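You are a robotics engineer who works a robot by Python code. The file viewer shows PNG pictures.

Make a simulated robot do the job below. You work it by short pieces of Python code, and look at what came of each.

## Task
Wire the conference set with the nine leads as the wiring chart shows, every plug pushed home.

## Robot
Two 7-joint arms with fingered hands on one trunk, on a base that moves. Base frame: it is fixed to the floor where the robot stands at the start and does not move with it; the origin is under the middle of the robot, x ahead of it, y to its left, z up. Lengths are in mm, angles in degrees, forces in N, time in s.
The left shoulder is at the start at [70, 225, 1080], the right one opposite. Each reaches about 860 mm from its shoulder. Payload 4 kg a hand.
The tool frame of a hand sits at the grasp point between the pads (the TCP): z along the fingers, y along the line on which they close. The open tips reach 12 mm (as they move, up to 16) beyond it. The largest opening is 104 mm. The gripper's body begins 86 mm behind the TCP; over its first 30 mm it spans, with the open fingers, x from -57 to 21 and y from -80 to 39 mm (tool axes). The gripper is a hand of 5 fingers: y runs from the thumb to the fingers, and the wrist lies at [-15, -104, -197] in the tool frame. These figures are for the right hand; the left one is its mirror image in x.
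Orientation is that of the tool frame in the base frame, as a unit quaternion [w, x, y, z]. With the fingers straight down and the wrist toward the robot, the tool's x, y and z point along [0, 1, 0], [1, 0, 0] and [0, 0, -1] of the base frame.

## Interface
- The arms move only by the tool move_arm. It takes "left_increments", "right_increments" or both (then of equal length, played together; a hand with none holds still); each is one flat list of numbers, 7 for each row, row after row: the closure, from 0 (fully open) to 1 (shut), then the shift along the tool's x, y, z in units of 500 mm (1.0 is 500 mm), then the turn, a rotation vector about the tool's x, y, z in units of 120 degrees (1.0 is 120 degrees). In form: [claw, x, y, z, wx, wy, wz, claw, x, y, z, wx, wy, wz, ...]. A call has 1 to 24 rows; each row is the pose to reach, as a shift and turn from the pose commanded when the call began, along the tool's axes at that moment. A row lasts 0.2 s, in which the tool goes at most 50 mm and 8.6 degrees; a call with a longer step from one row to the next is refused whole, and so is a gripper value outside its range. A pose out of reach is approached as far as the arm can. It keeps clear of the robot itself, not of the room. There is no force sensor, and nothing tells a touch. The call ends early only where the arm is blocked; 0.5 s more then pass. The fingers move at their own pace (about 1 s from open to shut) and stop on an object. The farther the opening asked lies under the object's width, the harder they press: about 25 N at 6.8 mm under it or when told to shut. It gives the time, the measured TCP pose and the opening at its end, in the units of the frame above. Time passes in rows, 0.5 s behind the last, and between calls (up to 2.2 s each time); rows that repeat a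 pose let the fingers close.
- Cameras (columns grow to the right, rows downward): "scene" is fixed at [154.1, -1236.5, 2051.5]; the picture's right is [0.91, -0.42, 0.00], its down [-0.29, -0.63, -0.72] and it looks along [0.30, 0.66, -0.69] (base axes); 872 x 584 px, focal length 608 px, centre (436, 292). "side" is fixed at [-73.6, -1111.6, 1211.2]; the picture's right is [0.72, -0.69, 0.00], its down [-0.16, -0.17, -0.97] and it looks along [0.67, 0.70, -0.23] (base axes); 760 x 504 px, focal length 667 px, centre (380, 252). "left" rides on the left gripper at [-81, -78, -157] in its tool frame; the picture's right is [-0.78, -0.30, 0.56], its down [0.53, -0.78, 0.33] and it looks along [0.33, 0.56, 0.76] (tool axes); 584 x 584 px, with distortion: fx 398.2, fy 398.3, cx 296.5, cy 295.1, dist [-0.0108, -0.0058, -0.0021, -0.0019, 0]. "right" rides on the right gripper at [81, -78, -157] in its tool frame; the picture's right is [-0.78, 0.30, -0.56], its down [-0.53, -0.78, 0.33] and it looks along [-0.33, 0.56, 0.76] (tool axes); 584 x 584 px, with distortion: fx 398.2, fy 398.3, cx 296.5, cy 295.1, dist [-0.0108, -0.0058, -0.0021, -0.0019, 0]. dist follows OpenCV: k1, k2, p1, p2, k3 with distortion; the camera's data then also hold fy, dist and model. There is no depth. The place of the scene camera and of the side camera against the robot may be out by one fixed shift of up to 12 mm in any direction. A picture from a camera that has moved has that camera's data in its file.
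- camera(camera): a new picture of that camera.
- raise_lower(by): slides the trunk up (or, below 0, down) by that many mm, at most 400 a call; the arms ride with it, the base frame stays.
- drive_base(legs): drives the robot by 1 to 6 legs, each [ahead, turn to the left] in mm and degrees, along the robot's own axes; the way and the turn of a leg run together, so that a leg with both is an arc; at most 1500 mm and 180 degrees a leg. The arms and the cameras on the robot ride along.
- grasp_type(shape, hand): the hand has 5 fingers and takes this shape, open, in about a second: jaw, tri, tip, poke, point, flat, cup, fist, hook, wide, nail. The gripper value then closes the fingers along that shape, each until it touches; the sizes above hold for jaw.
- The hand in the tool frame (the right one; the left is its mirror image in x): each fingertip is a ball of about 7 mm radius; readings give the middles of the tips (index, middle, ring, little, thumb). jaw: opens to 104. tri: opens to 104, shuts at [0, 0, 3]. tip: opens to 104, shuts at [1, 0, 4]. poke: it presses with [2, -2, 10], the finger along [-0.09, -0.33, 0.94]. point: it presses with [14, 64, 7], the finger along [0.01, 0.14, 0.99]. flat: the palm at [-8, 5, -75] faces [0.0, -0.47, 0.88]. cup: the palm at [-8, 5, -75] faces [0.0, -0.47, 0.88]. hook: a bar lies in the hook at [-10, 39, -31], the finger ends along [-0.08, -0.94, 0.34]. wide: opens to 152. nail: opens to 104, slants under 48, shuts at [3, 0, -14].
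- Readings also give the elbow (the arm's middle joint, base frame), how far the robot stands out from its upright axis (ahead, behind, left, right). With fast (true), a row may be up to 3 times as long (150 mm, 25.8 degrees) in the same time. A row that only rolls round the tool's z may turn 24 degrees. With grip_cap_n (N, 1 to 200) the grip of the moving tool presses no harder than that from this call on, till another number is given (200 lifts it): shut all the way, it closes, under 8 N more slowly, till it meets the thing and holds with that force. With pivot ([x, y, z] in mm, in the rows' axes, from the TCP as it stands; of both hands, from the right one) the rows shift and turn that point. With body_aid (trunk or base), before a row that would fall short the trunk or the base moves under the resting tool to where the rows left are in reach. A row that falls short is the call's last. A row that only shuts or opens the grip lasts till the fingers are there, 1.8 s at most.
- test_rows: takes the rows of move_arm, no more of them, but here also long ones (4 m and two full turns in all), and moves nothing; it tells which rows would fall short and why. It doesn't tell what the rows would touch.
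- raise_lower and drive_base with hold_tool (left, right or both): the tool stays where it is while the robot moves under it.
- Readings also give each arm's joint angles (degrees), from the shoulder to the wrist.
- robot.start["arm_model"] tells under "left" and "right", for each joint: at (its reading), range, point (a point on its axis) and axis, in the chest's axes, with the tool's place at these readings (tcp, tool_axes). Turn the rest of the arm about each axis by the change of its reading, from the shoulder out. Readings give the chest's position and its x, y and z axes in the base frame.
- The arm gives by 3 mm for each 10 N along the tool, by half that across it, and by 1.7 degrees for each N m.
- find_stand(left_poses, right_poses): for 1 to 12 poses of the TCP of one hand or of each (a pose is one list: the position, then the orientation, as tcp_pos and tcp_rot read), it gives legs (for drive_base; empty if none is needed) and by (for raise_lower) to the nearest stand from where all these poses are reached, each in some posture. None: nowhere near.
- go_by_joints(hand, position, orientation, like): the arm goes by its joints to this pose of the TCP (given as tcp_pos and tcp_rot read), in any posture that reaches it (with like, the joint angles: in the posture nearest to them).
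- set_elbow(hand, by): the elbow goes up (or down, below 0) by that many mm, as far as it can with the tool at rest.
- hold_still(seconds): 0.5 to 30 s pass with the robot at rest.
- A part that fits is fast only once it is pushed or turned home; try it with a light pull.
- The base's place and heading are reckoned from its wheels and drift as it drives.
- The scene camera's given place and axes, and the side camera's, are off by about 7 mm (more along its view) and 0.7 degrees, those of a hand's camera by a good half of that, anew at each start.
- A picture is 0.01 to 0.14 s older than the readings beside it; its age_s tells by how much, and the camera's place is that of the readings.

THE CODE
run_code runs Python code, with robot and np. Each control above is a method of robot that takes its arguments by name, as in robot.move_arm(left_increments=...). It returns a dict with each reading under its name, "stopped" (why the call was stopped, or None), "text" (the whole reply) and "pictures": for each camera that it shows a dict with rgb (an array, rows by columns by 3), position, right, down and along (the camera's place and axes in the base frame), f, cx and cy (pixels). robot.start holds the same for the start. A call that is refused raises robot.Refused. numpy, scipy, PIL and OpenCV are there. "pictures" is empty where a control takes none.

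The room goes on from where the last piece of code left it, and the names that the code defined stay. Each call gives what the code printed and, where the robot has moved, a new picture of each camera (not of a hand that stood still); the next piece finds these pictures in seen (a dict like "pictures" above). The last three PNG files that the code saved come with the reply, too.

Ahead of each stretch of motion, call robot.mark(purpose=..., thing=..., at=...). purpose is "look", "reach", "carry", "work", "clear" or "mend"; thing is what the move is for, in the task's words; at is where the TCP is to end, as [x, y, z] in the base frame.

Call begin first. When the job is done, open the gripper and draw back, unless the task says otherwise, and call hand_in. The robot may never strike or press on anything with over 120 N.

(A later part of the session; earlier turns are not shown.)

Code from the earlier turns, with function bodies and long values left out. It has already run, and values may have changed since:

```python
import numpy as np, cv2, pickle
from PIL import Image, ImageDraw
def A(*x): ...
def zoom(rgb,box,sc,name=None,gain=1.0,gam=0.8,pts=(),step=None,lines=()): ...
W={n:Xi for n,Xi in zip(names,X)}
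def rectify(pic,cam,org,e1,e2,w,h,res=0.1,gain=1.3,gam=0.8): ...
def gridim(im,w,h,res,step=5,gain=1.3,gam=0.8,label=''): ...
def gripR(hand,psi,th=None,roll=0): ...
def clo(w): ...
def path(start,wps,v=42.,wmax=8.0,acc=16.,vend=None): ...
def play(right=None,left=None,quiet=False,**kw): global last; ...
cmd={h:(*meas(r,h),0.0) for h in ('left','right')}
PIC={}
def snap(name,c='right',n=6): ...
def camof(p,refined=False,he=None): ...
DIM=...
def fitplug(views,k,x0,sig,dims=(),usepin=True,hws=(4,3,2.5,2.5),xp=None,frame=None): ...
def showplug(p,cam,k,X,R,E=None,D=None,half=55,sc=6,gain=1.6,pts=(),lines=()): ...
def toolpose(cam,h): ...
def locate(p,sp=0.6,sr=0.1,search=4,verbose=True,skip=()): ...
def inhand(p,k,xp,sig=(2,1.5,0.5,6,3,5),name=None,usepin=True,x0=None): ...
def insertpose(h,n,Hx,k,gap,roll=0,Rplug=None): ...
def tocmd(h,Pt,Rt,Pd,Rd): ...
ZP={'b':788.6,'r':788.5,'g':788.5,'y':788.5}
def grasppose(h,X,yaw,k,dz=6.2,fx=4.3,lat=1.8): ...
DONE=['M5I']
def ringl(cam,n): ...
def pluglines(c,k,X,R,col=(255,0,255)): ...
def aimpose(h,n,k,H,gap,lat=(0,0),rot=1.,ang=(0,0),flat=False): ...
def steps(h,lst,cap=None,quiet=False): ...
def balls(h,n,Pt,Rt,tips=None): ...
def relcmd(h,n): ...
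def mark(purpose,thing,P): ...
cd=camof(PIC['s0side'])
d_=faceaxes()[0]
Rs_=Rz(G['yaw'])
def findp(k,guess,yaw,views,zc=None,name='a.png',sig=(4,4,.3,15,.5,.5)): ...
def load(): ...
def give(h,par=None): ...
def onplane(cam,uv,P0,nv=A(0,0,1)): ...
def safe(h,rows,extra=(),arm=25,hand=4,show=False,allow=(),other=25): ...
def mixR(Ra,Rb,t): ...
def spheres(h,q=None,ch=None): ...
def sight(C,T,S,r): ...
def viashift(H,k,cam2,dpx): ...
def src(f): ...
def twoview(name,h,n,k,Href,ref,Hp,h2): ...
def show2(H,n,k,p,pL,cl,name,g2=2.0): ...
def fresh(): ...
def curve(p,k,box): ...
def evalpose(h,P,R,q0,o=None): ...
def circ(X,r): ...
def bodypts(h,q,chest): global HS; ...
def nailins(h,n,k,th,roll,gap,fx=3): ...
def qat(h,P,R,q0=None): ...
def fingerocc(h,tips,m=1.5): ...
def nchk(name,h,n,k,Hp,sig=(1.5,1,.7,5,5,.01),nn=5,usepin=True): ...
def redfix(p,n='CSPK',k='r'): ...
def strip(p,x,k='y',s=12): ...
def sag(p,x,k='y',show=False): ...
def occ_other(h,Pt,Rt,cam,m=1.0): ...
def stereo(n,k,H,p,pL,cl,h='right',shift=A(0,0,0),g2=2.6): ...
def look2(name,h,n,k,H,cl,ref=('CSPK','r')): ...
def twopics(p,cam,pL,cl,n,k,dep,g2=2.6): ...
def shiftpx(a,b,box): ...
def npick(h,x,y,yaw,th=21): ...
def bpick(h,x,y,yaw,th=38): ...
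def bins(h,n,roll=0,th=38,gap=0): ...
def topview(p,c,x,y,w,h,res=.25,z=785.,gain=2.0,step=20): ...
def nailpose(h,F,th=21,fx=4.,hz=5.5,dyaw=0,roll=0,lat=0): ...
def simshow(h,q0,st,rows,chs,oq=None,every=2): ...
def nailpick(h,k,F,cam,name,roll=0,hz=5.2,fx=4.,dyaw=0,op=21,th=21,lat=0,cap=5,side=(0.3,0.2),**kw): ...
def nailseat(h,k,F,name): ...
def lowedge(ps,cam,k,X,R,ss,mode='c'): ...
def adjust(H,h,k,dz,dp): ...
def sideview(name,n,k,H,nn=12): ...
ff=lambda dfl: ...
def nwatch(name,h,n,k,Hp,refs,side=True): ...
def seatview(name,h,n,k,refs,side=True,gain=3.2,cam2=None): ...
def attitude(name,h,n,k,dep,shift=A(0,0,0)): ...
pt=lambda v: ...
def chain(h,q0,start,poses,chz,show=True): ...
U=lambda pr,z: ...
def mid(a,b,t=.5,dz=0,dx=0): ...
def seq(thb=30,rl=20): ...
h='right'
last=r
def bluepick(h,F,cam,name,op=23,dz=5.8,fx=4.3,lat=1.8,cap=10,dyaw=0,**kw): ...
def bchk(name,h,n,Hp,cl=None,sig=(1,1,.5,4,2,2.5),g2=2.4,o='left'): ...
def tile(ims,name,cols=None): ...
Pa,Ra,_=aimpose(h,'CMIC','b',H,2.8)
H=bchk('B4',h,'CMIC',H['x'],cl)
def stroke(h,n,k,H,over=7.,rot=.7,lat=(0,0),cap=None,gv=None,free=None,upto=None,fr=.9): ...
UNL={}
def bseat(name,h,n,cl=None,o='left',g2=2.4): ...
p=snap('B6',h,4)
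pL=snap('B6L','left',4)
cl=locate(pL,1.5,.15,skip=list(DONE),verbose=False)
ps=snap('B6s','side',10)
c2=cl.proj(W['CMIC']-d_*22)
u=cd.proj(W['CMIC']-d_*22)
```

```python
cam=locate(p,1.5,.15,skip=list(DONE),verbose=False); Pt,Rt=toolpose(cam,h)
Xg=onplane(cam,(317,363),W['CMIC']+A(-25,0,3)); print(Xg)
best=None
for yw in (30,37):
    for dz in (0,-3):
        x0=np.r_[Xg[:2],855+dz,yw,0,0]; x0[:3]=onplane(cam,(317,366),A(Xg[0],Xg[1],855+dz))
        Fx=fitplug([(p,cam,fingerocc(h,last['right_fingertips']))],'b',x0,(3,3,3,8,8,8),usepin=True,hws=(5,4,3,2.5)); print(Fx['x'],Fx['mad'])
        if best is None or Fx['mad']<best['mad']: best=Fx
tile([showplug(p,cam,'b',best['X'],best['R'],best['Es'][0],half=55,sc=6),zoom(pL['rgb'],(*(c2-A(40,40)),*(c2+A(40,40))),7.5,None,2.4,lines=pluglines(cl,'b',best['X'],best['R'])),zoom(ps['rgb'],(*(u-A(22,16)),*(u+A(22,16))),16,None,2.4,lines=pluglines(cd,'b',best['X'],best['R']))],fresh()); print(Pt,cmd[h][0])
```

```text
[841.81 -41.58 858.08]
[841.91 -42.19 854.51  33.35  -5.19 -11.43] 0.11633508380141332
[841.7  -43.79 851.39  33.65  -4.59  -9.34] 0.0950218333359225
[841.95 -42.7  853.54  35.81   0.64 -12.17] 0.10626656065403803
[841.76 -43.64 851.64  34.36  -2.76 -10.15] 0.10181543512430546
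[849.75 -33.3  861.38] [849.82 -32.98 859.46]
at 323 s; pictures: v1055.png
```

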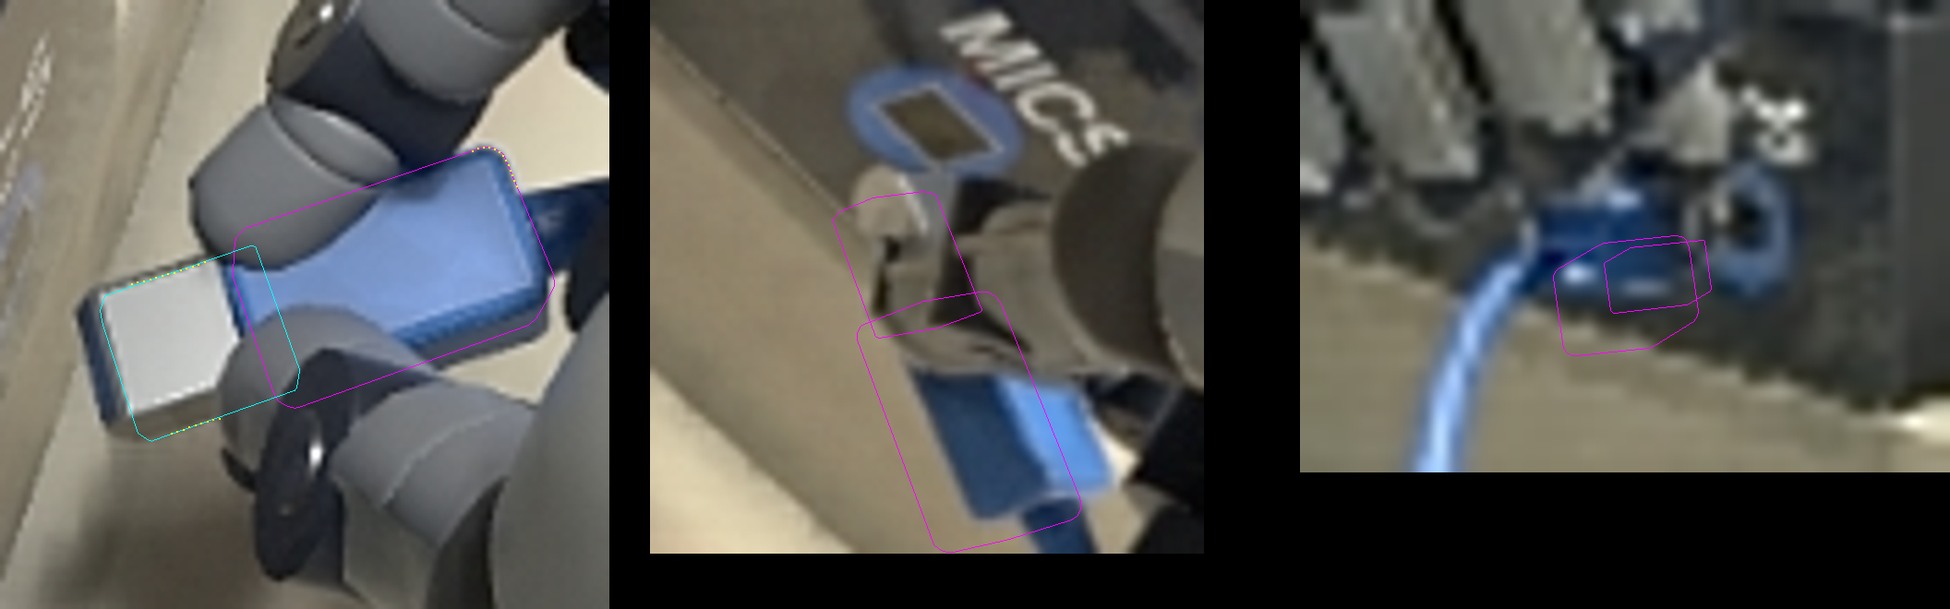

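```python
P0,R0,_=cmd[h]; Pd=A(810,-33,791.6); Xp=Pd+A(842.5-849.8,-40.6+33,0)
Pg,Rg=grasppose(h,Xp,35,'b',6.5,4,1.5); Pg=Pg+A(0,-.5,-1); o=clo(33)
rows=path(cmd[h],[(A(822,-33,830),R0,1.),(Pd,R0,1.)],v=18,acc=7,vend=3)+[(Pd,R0,o)]+path((Pd,R0,o),[(Pg+A(0,0,2),Rg,o)],v=12,acc=6)
if safe(h,rows,allow=('table',)):
    mark('mend','blue plug, gripped anew',Pg); play(right=rows)
    p=snap('B7',h,4); c=locate(p,1.5,.15,skip=list(DONE)); Pt,Rt=toolpose(c,h); print(Pt-cmd[h][0])
    F=findp('b',Xp,35,[(p,c,fingerocc(h,last['right_fingertips']))],name=fresh())
```

```text
17 rows; err 0.0 margin 9 end 22 step 6 q [  96.   14. -125.  110. -138.   84.   -3.] elbow [ 653. -285. 1127.] {('table', 'hand'): -1, ('plinth', 'hand'): 25, ('stack', 'hand'): 17} other (44, 7, 19) | every row is in reach 
r t327.9 [800.3 -44.9 798. ] err [ 0.02 -0.28  2.  ] [-0.02  0.1  -0.  ] w 32.9 q [  94.   15. -122.  109. -139.   86.   -5.] el [ 652. -292. 1117.] cz 1106.6
located [ 0.05 -0.96 -0.13 -0.04  0.04  0.11] {'CMIC': ([-0.08, -0.08], 70), 'RECI': ([-0.04, 0.23], 47), 'M1I': ([0.15, -0.02], 66), 'M1O': ([-0.01, 0.06], 66), 'M2I': ([-0.18, -0.06], 59)}
[0.98 0.15 1.95]
plug [803.25 -38.86 788.47  24.55   0.03  -0.  ] sd [0.12 0.1  0.29 0.49 0.49 0.5 ] mad 0.02
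  along -0.25 -> [803.21 -38.88 788.45  24.54   0.06   0.  ] mad 0.02
at 328 s; pictures: scene, right, side, v1056.png
```

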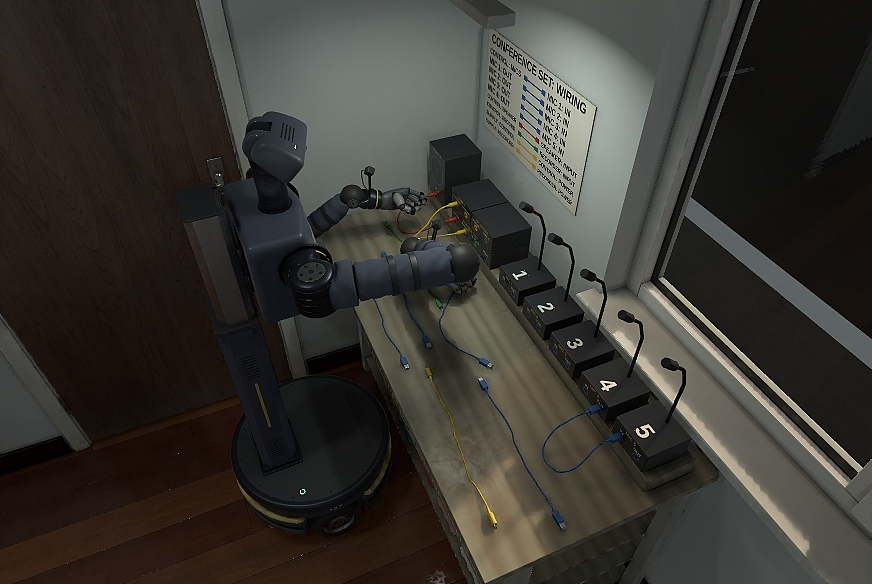

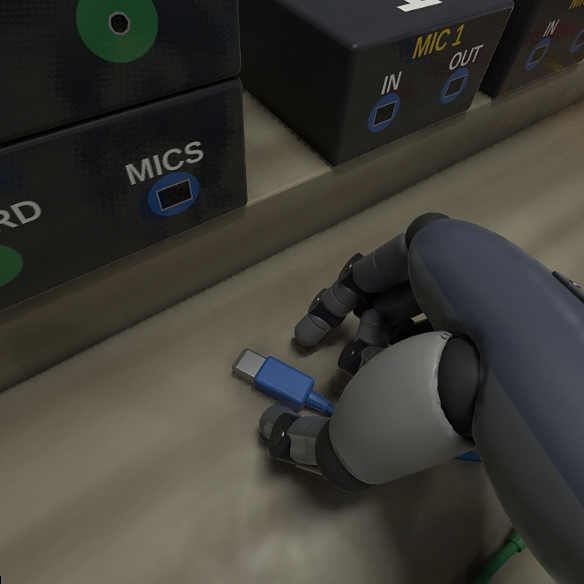

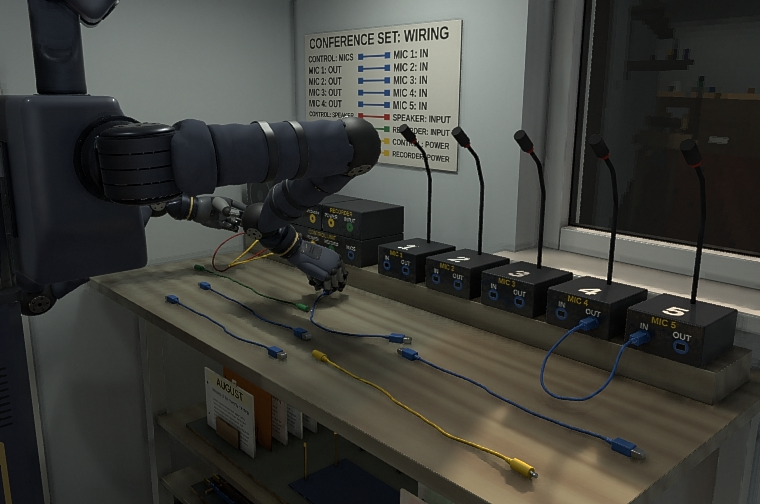

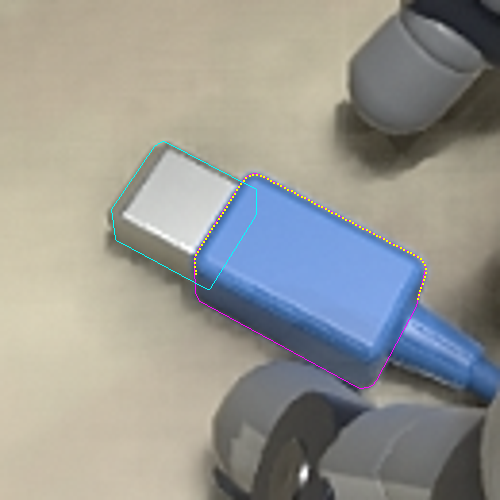

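```python
ims=[]
for nm in('B7','B2','G1'):
    q=PIC[nm]; cq=camof(q,True); im=rectify(q,cq,W['CMIC'],-Rs_[:,1],A(0,0,1),30,26,.05); I=gridim(im,30,26,.05,2,2.4,.7,nm); dr=ImageDraw.Draw(I); dr.rectangle([300-120,260-78,300+120,260+78],outline=(255,0,255)); ims.append(I)
tile(ims,fresh())
Pt,Rt=toolpose(c,h); Pg,Rg=grasppose(h,F['X'],F['x'][3],'b',4.8,3.6,1.2); Pc,Rc,_=tocmd(h,Pt,Rt,Pg,Rg); o=clo(26)
rows=path(cmd[h],[(Pc,Rc,o)],v=10,acc=6)+[(Pc,Rc,1.)]
r=play(right=rows,grip_cap_n=14); t=np.array(r[h+'_fingertips'])
p=snap('B8',h,4); c=locate(p,1.0,0.12,skip=list(DONE),verbose=False); Pt2,Rt2=toolpose(c,h); print('true-target',Pt2-Pg,t[0],t[4],list(p['rings']))
H=inhand(p,'b',[3.9,1.5,ZP['b']-Pt2[2],0,0,0],sig=(2,1.5,.4,6,1.5,3),usepin=False); tile([H['im']],fresh())
```

```text
r t329.4 [801.  -41.7 793.6] err [ 1.54 -0.09  2.25] [-0.35 -0.08  0.23] w 10.1 q [  91.   10. -120.  105. -134.   93.    0.] el [ 652. -266. 1104.] cz 1106.6
true-target [-0.26 -0.92 -0.23] [ 0.6 14.8  4.2] [ -0.9 -12.8   2.5] ['CMIC', 'RECI', 'M1I', 'M1O', 'M2I']
in hand [ 4.8  -0.36 -4.54  0.9   0.04 -0.05] sd [0.1  0.23 0.37 0.76 1.24 2.76] mad 0.04 58 tip [30.    0.03 -4.53]
at 329 s; pictures: scene, right, side, v1057.png, v1058.png
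```

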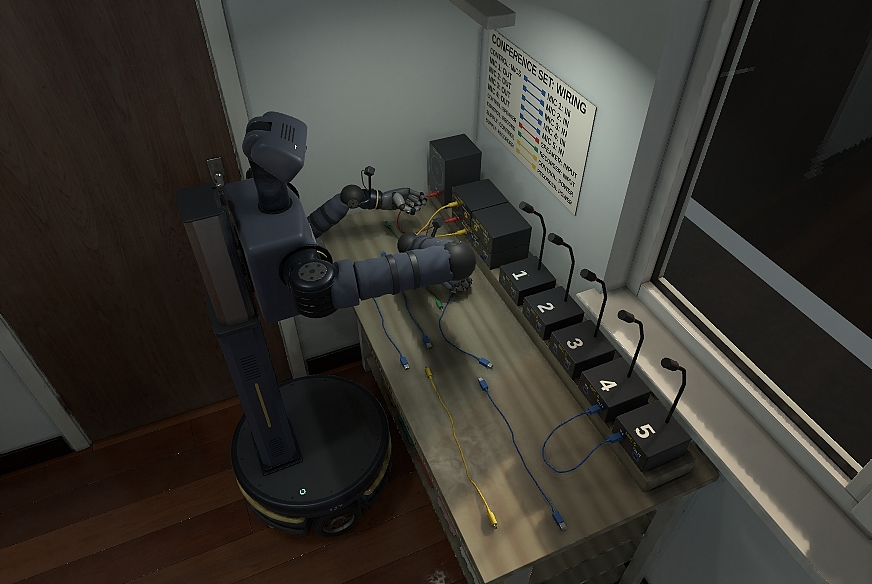

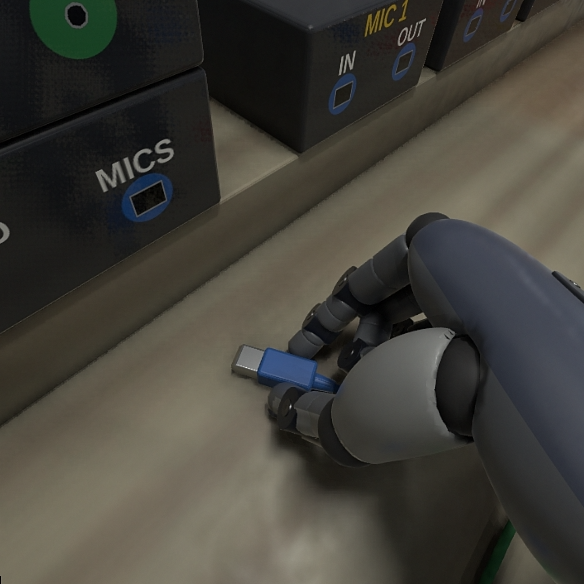

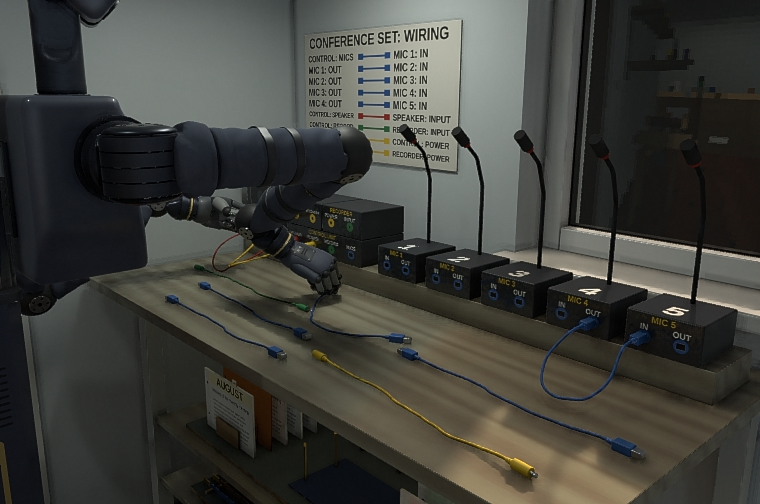

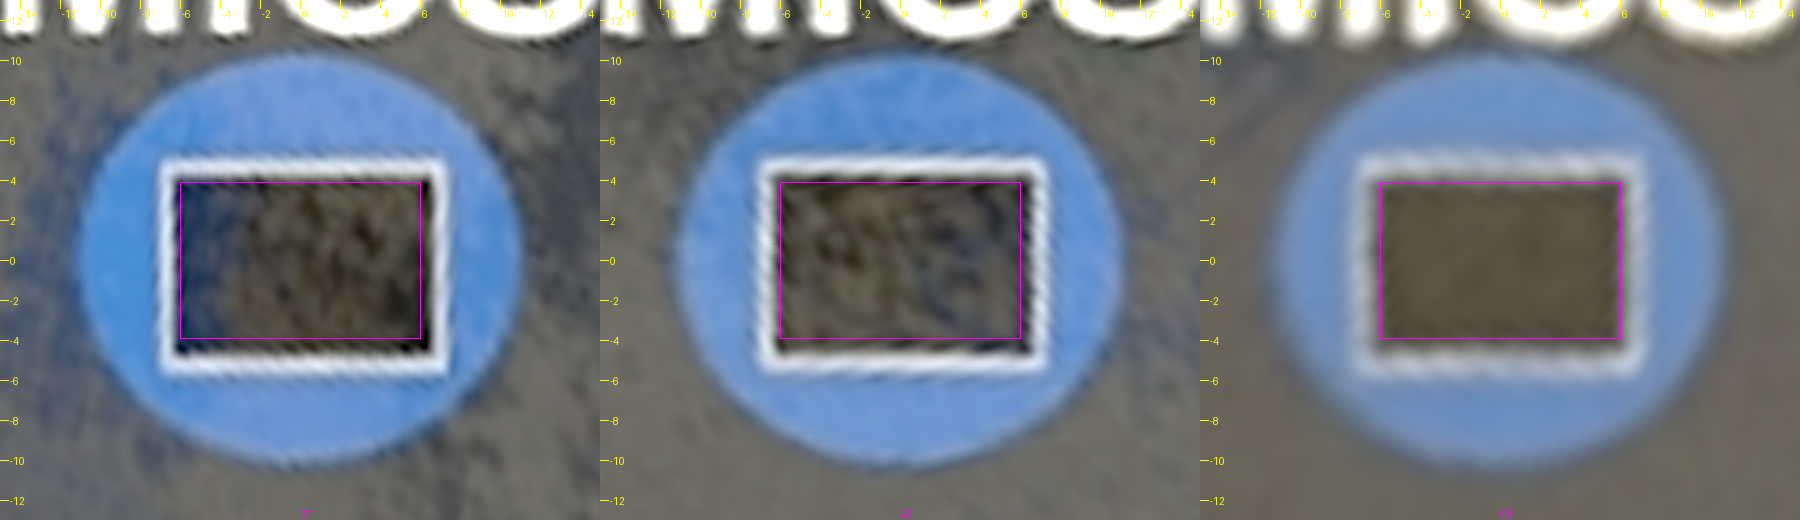

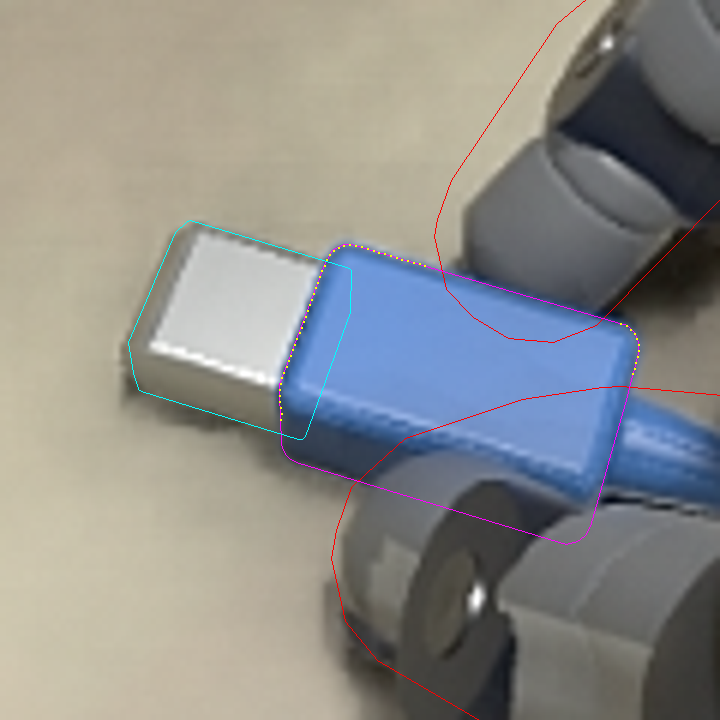

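```python
names='fresh src A Rz Rx mixR zoom tile rectify gridim topview snap camof locate toolpose tocmd onplane findp fitplug fingerocc inhand plugworld relsock pluglines ringl aimpose insertpose grasppose nailpose nailins npick bpick bins bluepick nailpick nailseat nchk bchk stroke bseat probe nwatch seatview sideview stereo strip sag adjust steps goto relcmd balls give release mark safe simshow simrows chain summ sweep evalpose spheres path test play last resync lift up clo load look2 twopics lowedge redfix'.split()
h='right'; n='CMIC'
Ph,Rh=insertpose(h,n,H['x'],'b',16)
Pc=Ph-Rs_@A(0,0.4,1.5)
P0,R0,_=cmd[h]
rows=path(cmd[h],[(P0+A(0,0,14),R0,1.),((P0+Pc)/2+A(-4,0,12),mixR(R0,Rh,.6),1.),(Pc,Rh,1.)],v=22,acc=8,vend=4)
if safe(h,rows,allow=('table',)):
    mark('carry','blue lead plug to CONTROL MICS',Pc)
    r=play(right=rows,grip_cap_n=14)
    H1=bchk('B9',h,n,H['x'],cl)
```

```text
8 rows; err 0.0 margin 6 end 6 step 5 q [  92.    1. -109.   85. -116.  109.    6.] elbow [ 659. -212. 1113.] {('table', 'hand'): 3, ('plinth', 'hand'): 42, ('stack', 'hand'): 36} other None | every row is in reach 
r t331.5 [828.5 -32.2 860.9] err [ 0.46 -0.62  2.78] [-0.27 -0.19 -0.05] w 8.9 q [  95.    0. -111.   85. -113.  107.    7.] el [ 657. -208. 1125.] cz 1107.0
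in hand [ 6.43 -0.65 -4.36  6.93  0.72 -0.34] sd [0.12 0.24 0.45 1.06 1.37 1.61] mad 0.08 64 tip [31.44  2.39 -4.04]
  true-cmd [ 0.39 -0.07  2.68] load [-2.87 -0.53 -0.03] ['CREC', 'RECP', 'CMIC', 'RECI', 'M1I', 'M1O'] 
  TIP CMIC [-14.12   1.86   1.67] ang [ 6.07  0.69 -0.55]
at 331 s; pictures: scene, right, side, v1059.png
```

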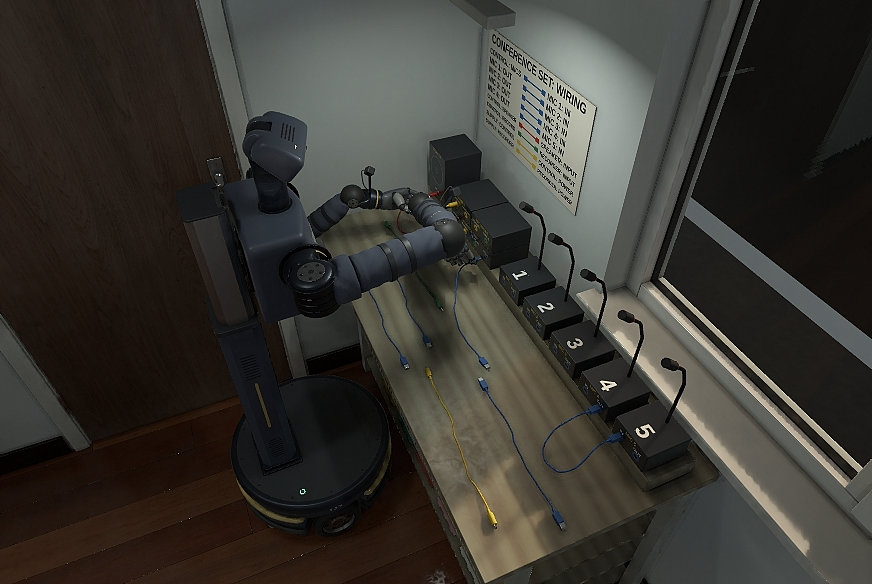

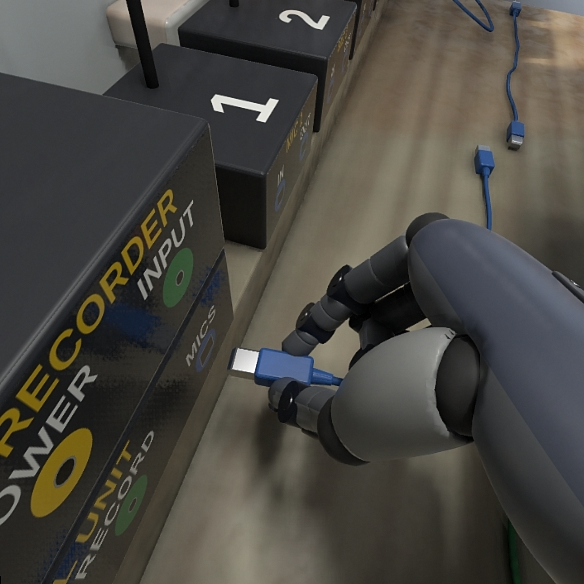

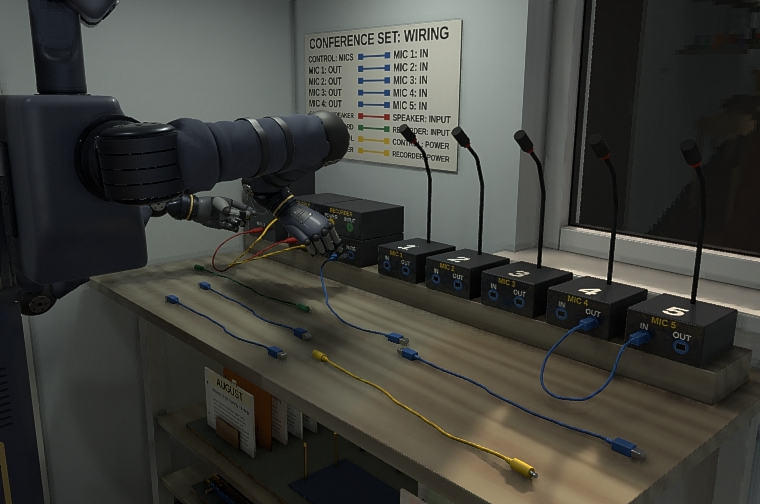

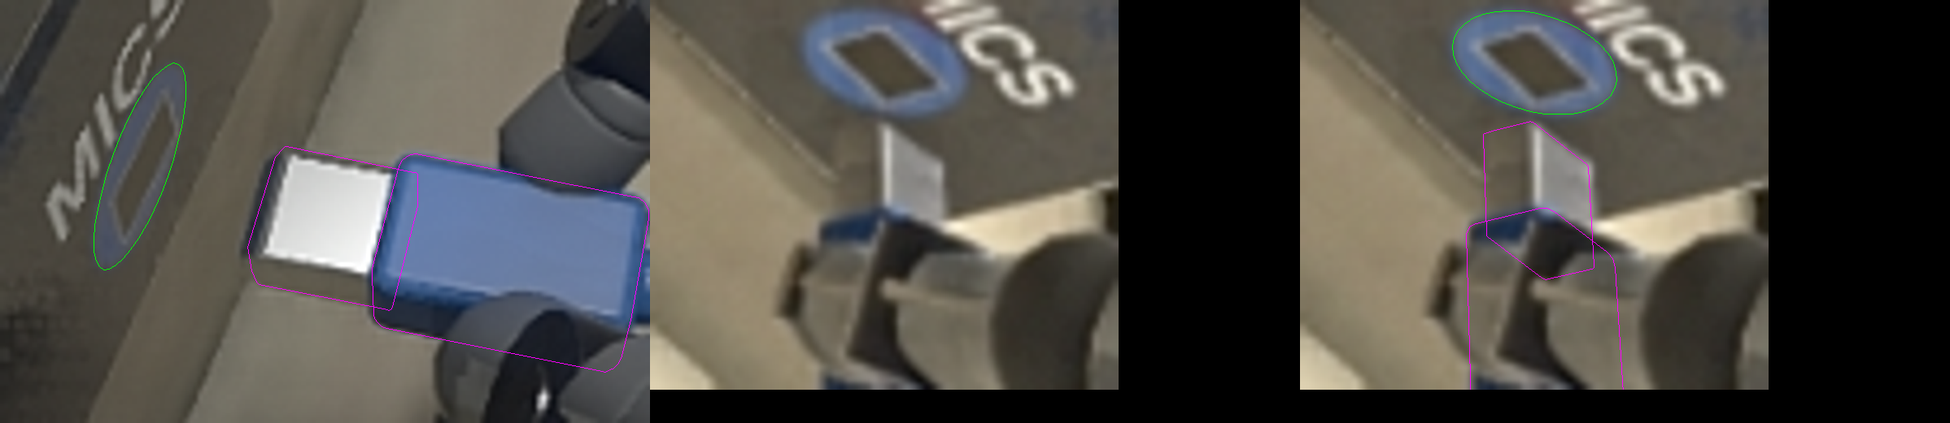

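```python
Pa,Ra,_=aimpose(h,n,'b',H1,2.6,lat=(-0.1,-0.3),rot=0.9)
rows=path(cmd[h],[(Pa,Ra,1.)],v=7,acc=4,vend=2)
ex=[(Pa+d_*22,Ra,1.)]
if safe(h,rows,extra=ex):
    mark('carry','blue lead plug to CONTROL MICS',Pa)
    r=play(right=rows)
    H2=bchk('B10',h,n,H1['x'],cl)
```

```text
4 rows; err 0.0 margin 7 end 9 step 5 q [  93.   -2. -111.   77. -111.  108.    7.] elbow [ 658. -194. 1118.] {('plinth', 'hand'): 15, ('stack', 'hand'): 0} other None | every row is in reach 
  NOT OK [(('stack', 'hand'), 0)]
at 331 s; pictures: scene, side
```

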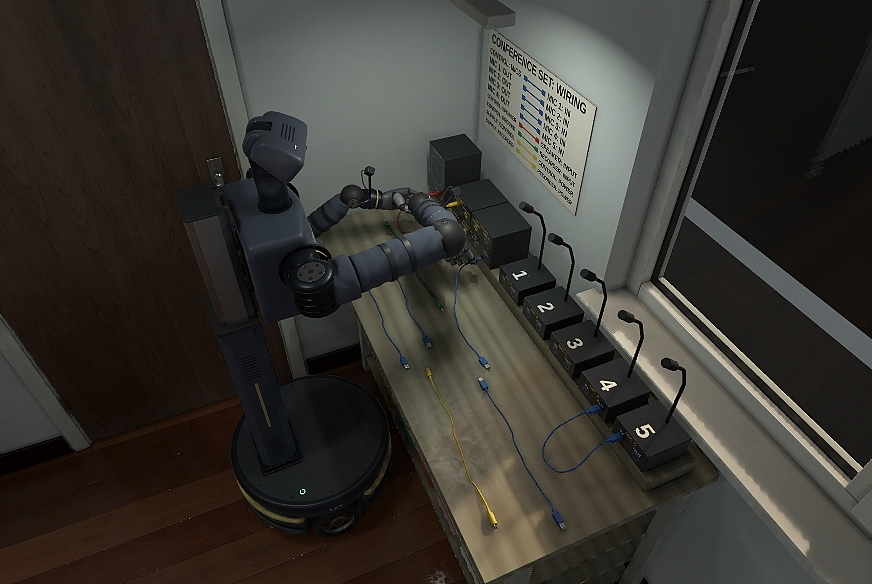

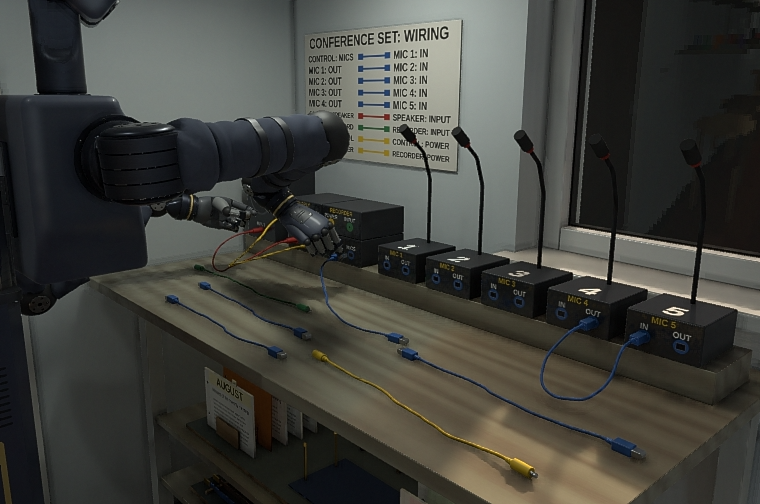

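```python
ex=[(Pa+d_*15.2,Ra,1.)]
if safe(h,rows,extra=ex):
    mark('carry','blue lead plug to CONTROL MICS',Pa)
    r=play(right=rows)
    H2=bchk('B10',h,n,H1['x'],cl)
```

```text
4 rows; err 0.0 margin 7 end 8 step 4 q [  93.   -2. -111.   77. -111.  108.    7.] elbow [ 658. -194. 1118.] {('plinth', 'hand'): 18, ('stack', 'hand'): 7} other None | every row is in reach 
r t332.7 [841.  -32.2 859.2] err [ 1.4  -1.33  2.71] [-0.18 -0.17  0.07] w 8.9 q [  92.   -2. -108.   77. -114.  110.    5.] el [ 655. -196. 1107.] cz 1102.6
in hand [ 8.08 -1.62 -4.15 -1.12  0.9   0.16] sd [0.14 0.3  0.48 1.11 1.77 2.39] mad 0.04 46 tip [33.28 -2.11 -3.76]
  true-cmd [ 0.64 -0.66  1.78] load [-4.02  1.19 -0.03] ['CREC', 'RECP', 'CMIC', 'RECI'] 
  TIP CMIC [-1.02 -5.37 -0.91] ang [-7.47  0.3   0.01]
at 333 s; pictures: scene, right, side, v1060.png
```

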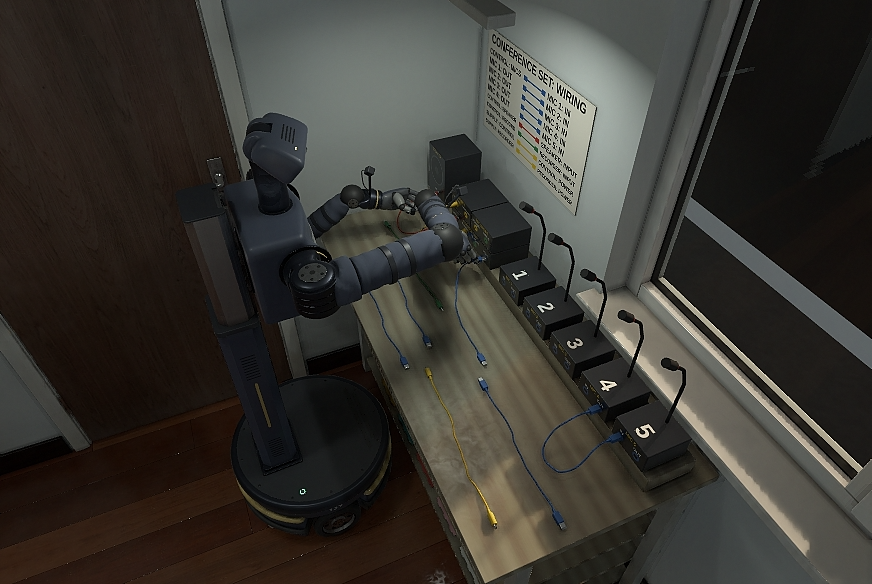

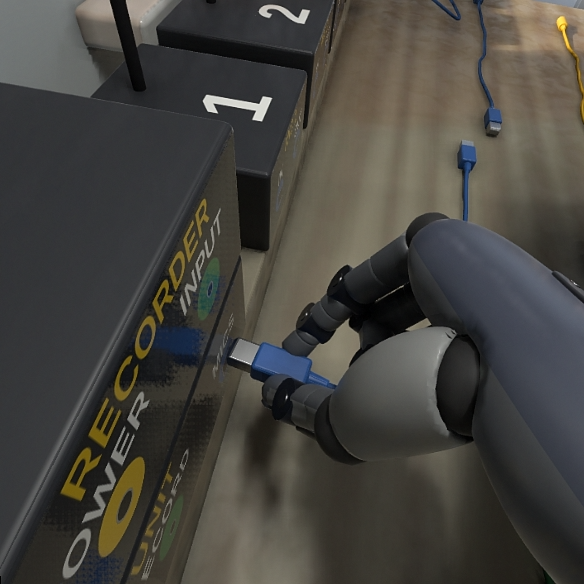

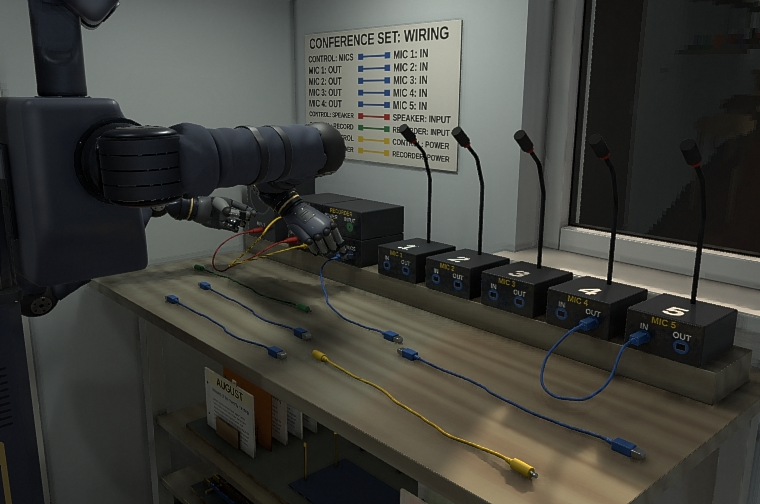

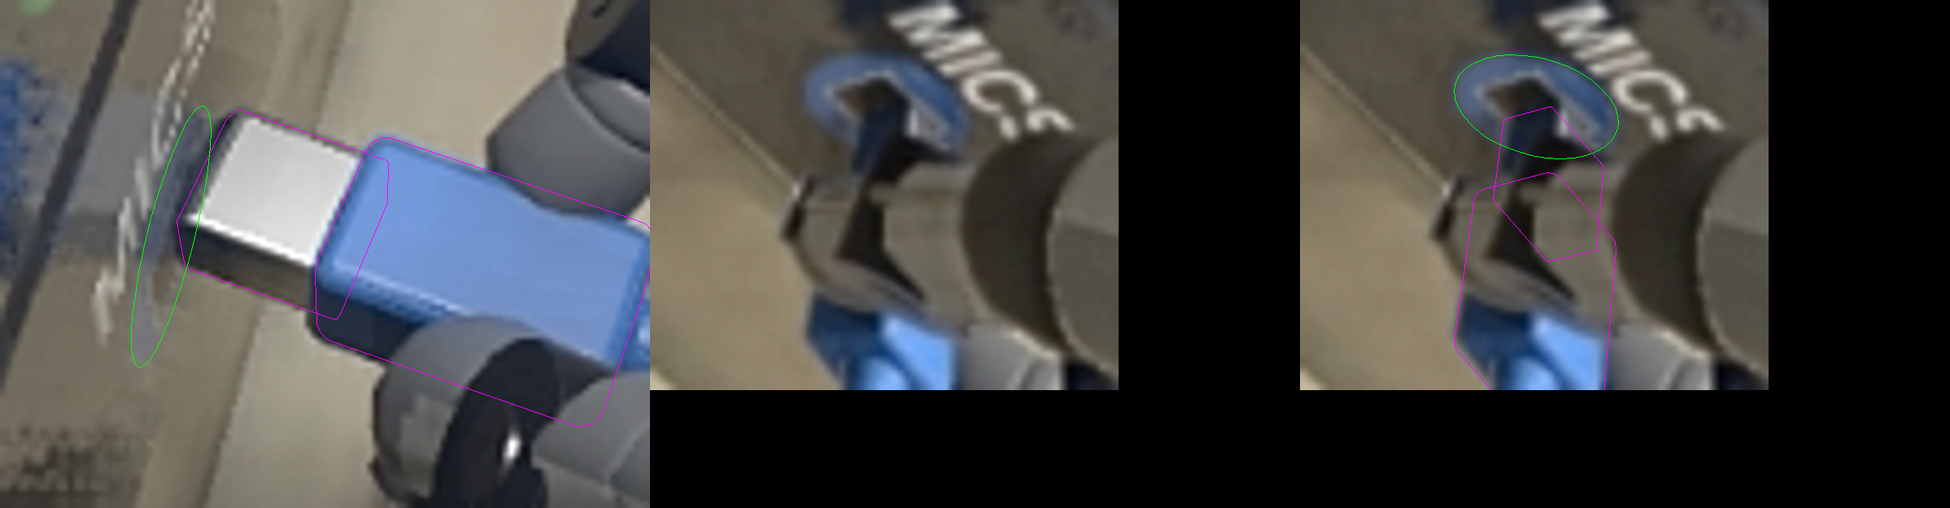

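```python
for k in [k for k in PIC if k.startswith('B') and not k.endswith('L')]:
    r_=PIC[k]['r']; t=np.array(r_['right_fingertips']); print(k,r_['clock'],r_['right_gripper_width'],t[0],t[4],'sep %.1f'%np.linalg.norm(t[0]-t[4]),gripR('right',0)@t[0],gripR('right',0)@t[4])
ims=[zoom(PIC[k]['rgb'],(215,320,365,440),4.3,None,200/np.percentile(PIC[k]['rgb'][330:430,200:400],98),step=10) for k in ('B8','B9','B10')]
tile(ims,fresh())
print(robot.start['arm_model']['right'])
```

```text
B1 311.7 24.0 [-0.2 17.8  3.4] [  0.1 -19.1   3.1] sep 36.9 [  1.63 -17.8   -2.99] [ 1.73 19.1  -2.58]
B2 314.7 13.6 [ 1.5 13.3  3.7] [ -0.7 -12.    1.9] sep 25.5 [  3.23 -13.3   -2.34] [ 0.41 12.   -1.98]
B3 318.6 11.6 [ 0.8 11.3  4.4] [  0.9 -11.6   3.5] sep 22.9 [  3.01 -11.3   -3.31] [ 2.62 11.6  -2.49]
B3s 318.6 11.6 [ 0.8 11.3  4.4] [  0.9 -11.6   3.5] sep 22.9 [  3.01 -11.3   -3.31] [ 2.62 11.6  -2.49]
B4 319.8 12.1 [ 0.8 11.3  4.4] [  1.5 -12.4   1.9] sep 23.8 [  3.01 -11.3   -3.31] [ 2.28 12.4  -0.82]
B5 321.7 12.6 [ 3.1 10.3  2.9] [-3.8 -5.8  0.2] sep 17.7 [  4.17 -10.3   -0.82] [-3.12  5.8  -2.18]
B6 323.1 10.9 [ 3.1 10.3  2.9] [-4.6 -5.   0.8] sep 17.3 [  4.17 -10.3   -0.82] [-3.48  5.   -3.12]
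B6s 323.1 10.9 [ 3.1 10.3  2.9] [-4.6 -5.   0.8] sep 17.3 [  4.17 -10.3   -0.82] [-3.48  5.   -3.12]
B7 327.9 32.9 [ 0.5 24.2  3.8] [  0.3 -24.5   3.6] sep 48.7 [  2.44 -24.2   -2.96] [ 2.16 24.5  -2.89]
B8 329.4 10.1 [ 0.6 14.8  4.2] [ -0.9 -12.8   2.5] sep 27.7 [  2.73 -14.8   -3.24] [ 0.56 12.8  -2.6 ]
B9 331.5 8.9 [ 2.6 12.4  3.9] [  0.9 -10.9   3.4] sep 23.4 [  4.27 -12.4   -1.93] [ 2.56 10.9  -2.41]
B10 332.7 8.9 [ 2.6 12.4  3.9] [  3.9 -11.1   2.9] sep 23.6 [  4.27 -12.4   -1.93] [ 4.84 11.1  -0.39]
{'at': [17.38, 122.79, 16.68, 114.12, 116.53, -72.86, 30.53], 'range': [[-66.0, 170.0], [-23.0, 147.0], [-147.0, 147.0], [2.0, 144.0], [-164.0, 164.0], [-115.0, 115.0], [-172.0, 172.0]], 'point': [[69.8, -154.8, 0.1], [69.8, -224.8, 0.1], [53.8, -308.1, 51.3], [33.3, -499.1, 181.0], [120.0, -465.1, 220.5], [296.0, -362.7, 275.3], [329.1, -362.7, 231.4]], 'axis': [[0.0, -1.0, 0.0001], [-0.9543, 0.0, -0.2988], [-0.1618, -0.8406, 0.5169], [-0.5145, 0.5188, 0.6827], [0.8347, 0.4854, 0.2601], [0.4056, -0.8613, 0.3059], [0.602, -0.0002, -0.7985]], 'slides': [False, False, False, False, False, False, False], 'tcp': [400.5, -347.8, 78.1], 'tool_axes': [[0.0001, 1.0, -0.0001], [1.0, -0.0001, 0.0002], [0.0002, -0.0001, -1.0]]}
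at 333 s; pictures: v1061.png
```

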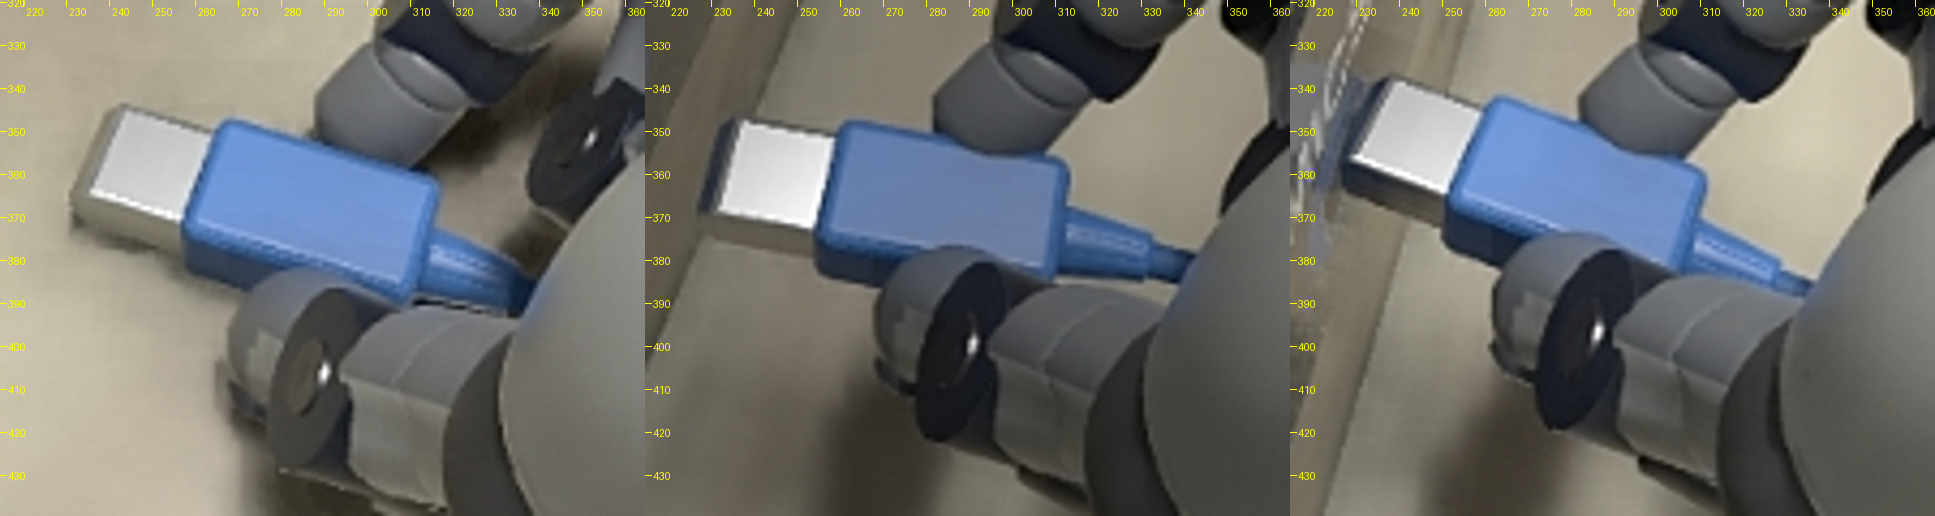

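```python
Pa,Ra,_=aimpose(h,n,'b',H2,2.6,lat=(-0.1,-0.3),rot=0.95)
print(Pa-cmd[h][0])
P0,R0,_=cmd[h]
rows=[(P0+(Pa-P0)*.35-d_*1.2,mixR(R0,Ra,.33),1.),(P0+(Pa-P0)*.75-d_*.6,mixR(R0,Ra,.72),1.),(Pa,Ra,1.)]
if safe(h,rows,extra=[(Pa+d_*15,Ra,1.)]):
    mark('carry','blue lead plug to CONTROL MICS',Pa)
    r=play(right=rows)
    H3=bchk('B11',h,n,H2['x'],cl); print(last['right_fingertips'][0],last['right_fingertips'][4])
```

```text
[-1.98  1.23  0.77]
3 rows; err 0.0 margin 5 end 9 step 3 q [  93.    1. -109.   84. -116.  107.    3.] elbow [ 659. -212. 1113.] {('plinth', 'hand'): 22, ('stack', 'hand'): 12} other None | every row is in reach 
r t333.8 [839.9 -28.8 859.8] err [2.28 0.84 2.54] [-0.39 -0.15  0.18] w 8.3 q [  95.    0. -111.   83. -114.  106.    3.] el [ 658. -208. 1127.] cz 1104.4
in hand [ 7.8  -1.18 -4.11  0.25  1.5   2.13] sd [0.14 0.27 0.48 0.99 1.63 1.65] mad 0.06 56 tip [33.   -1.07 -3.45]
  true-cmd [ 0.94 -0.1   2.2 ] load [-4.02  0.05  0.54] ['CREC', 'RECP', 'CMIC', 'RECI', 'M1I'] 
  TIP CMIC [-2.59  1.63  0.37] ang [1.26 0.51 1.79]
[2.6, 12.4, 3.9] [3.4, -10.1, 2.7]
at 334 s; pictures: scene, right, side, v1062.png
```

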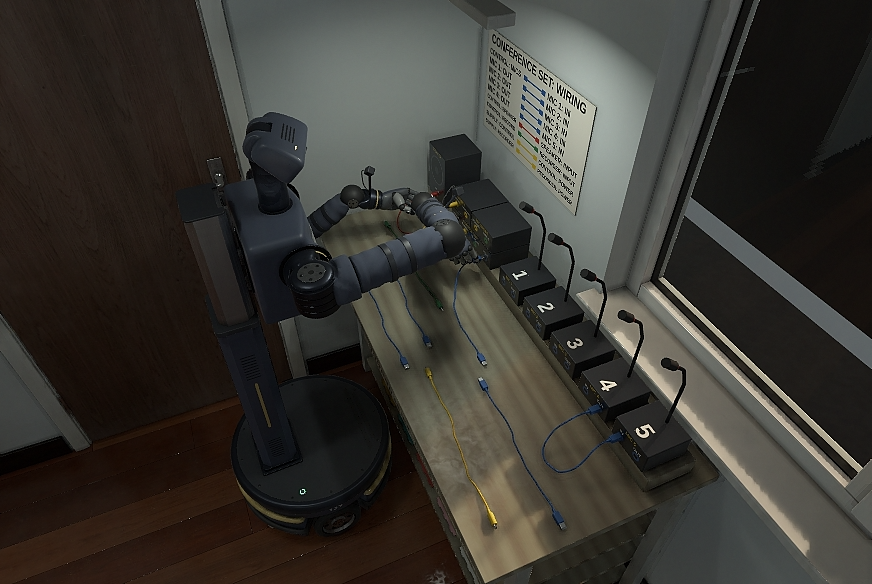

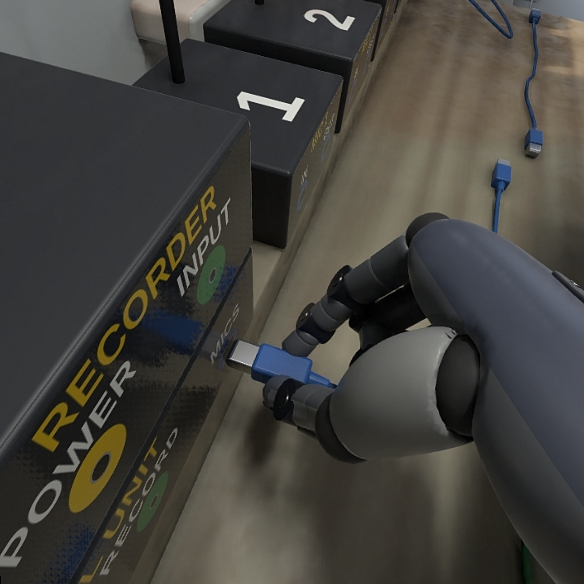

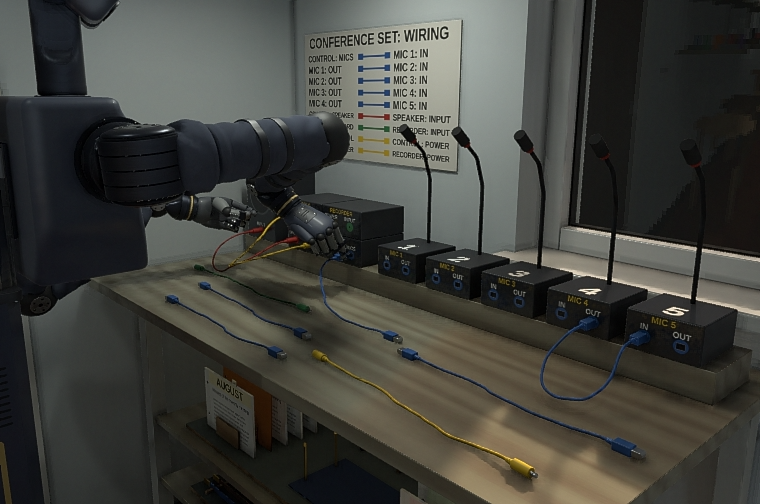

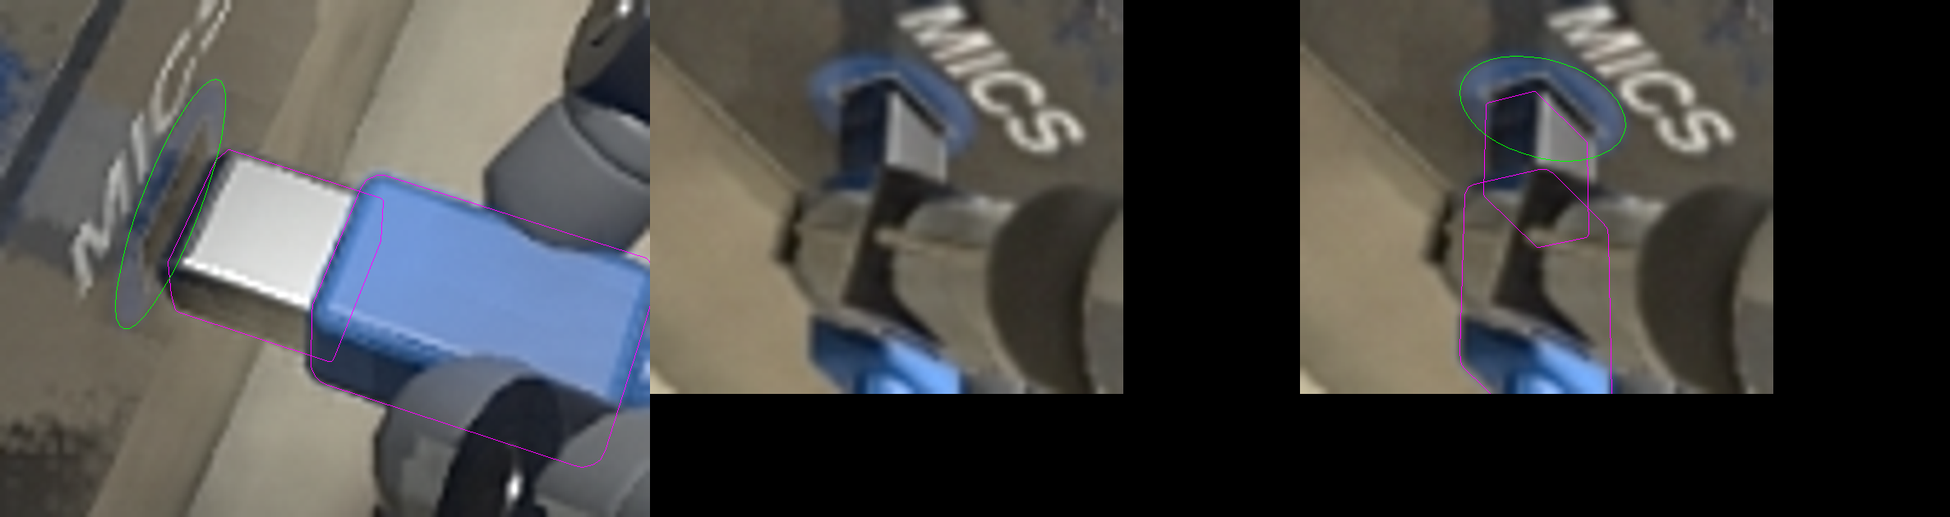

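```python
mark('work','blue lead plug into CONTROL MICS',W[n]-d_*20.5+A(0,0,4))
r=steps(h,[(1.0,-1.7,-0.7)])
H4=bchk('B12',h,n,H3['x'],cl); print(last['right_fingertips'][0],last['right_fingertips'][4])
```

```text
r t334.2 [839.4 -31.9 858.2] err [ 0.83 -0.53  1.64] [-0.25 -0.15  0.1 ] w 8.3 q [  95.    0. -111.   83. -114.  105.    3.] el [ 660. -212. 1122.] cz 1104.4
in hand [ 7.83 -1.11 -4.07  0.23  2.13  3.23] sd [0.13 0.27 0.48 0.98 1.52 1.57] mad 0.04 57 tip [33.02 -1.01 -3.14]
  true-cmd [ 0.1  -0.76  1.95] load [-2.87  0.05 -0.03] ['CREC', 'RECP', 'CMIC', 'RECI', 'M1I'] 
  TIP CMIC [-2.4  -0.72 -0.25] ang [1.14 1.18 2.93]
[2.6, 12.4, 3.9] [3.4, -10.1, 2.7]
at 334 s; pictures: scene, side, v1063.png
```

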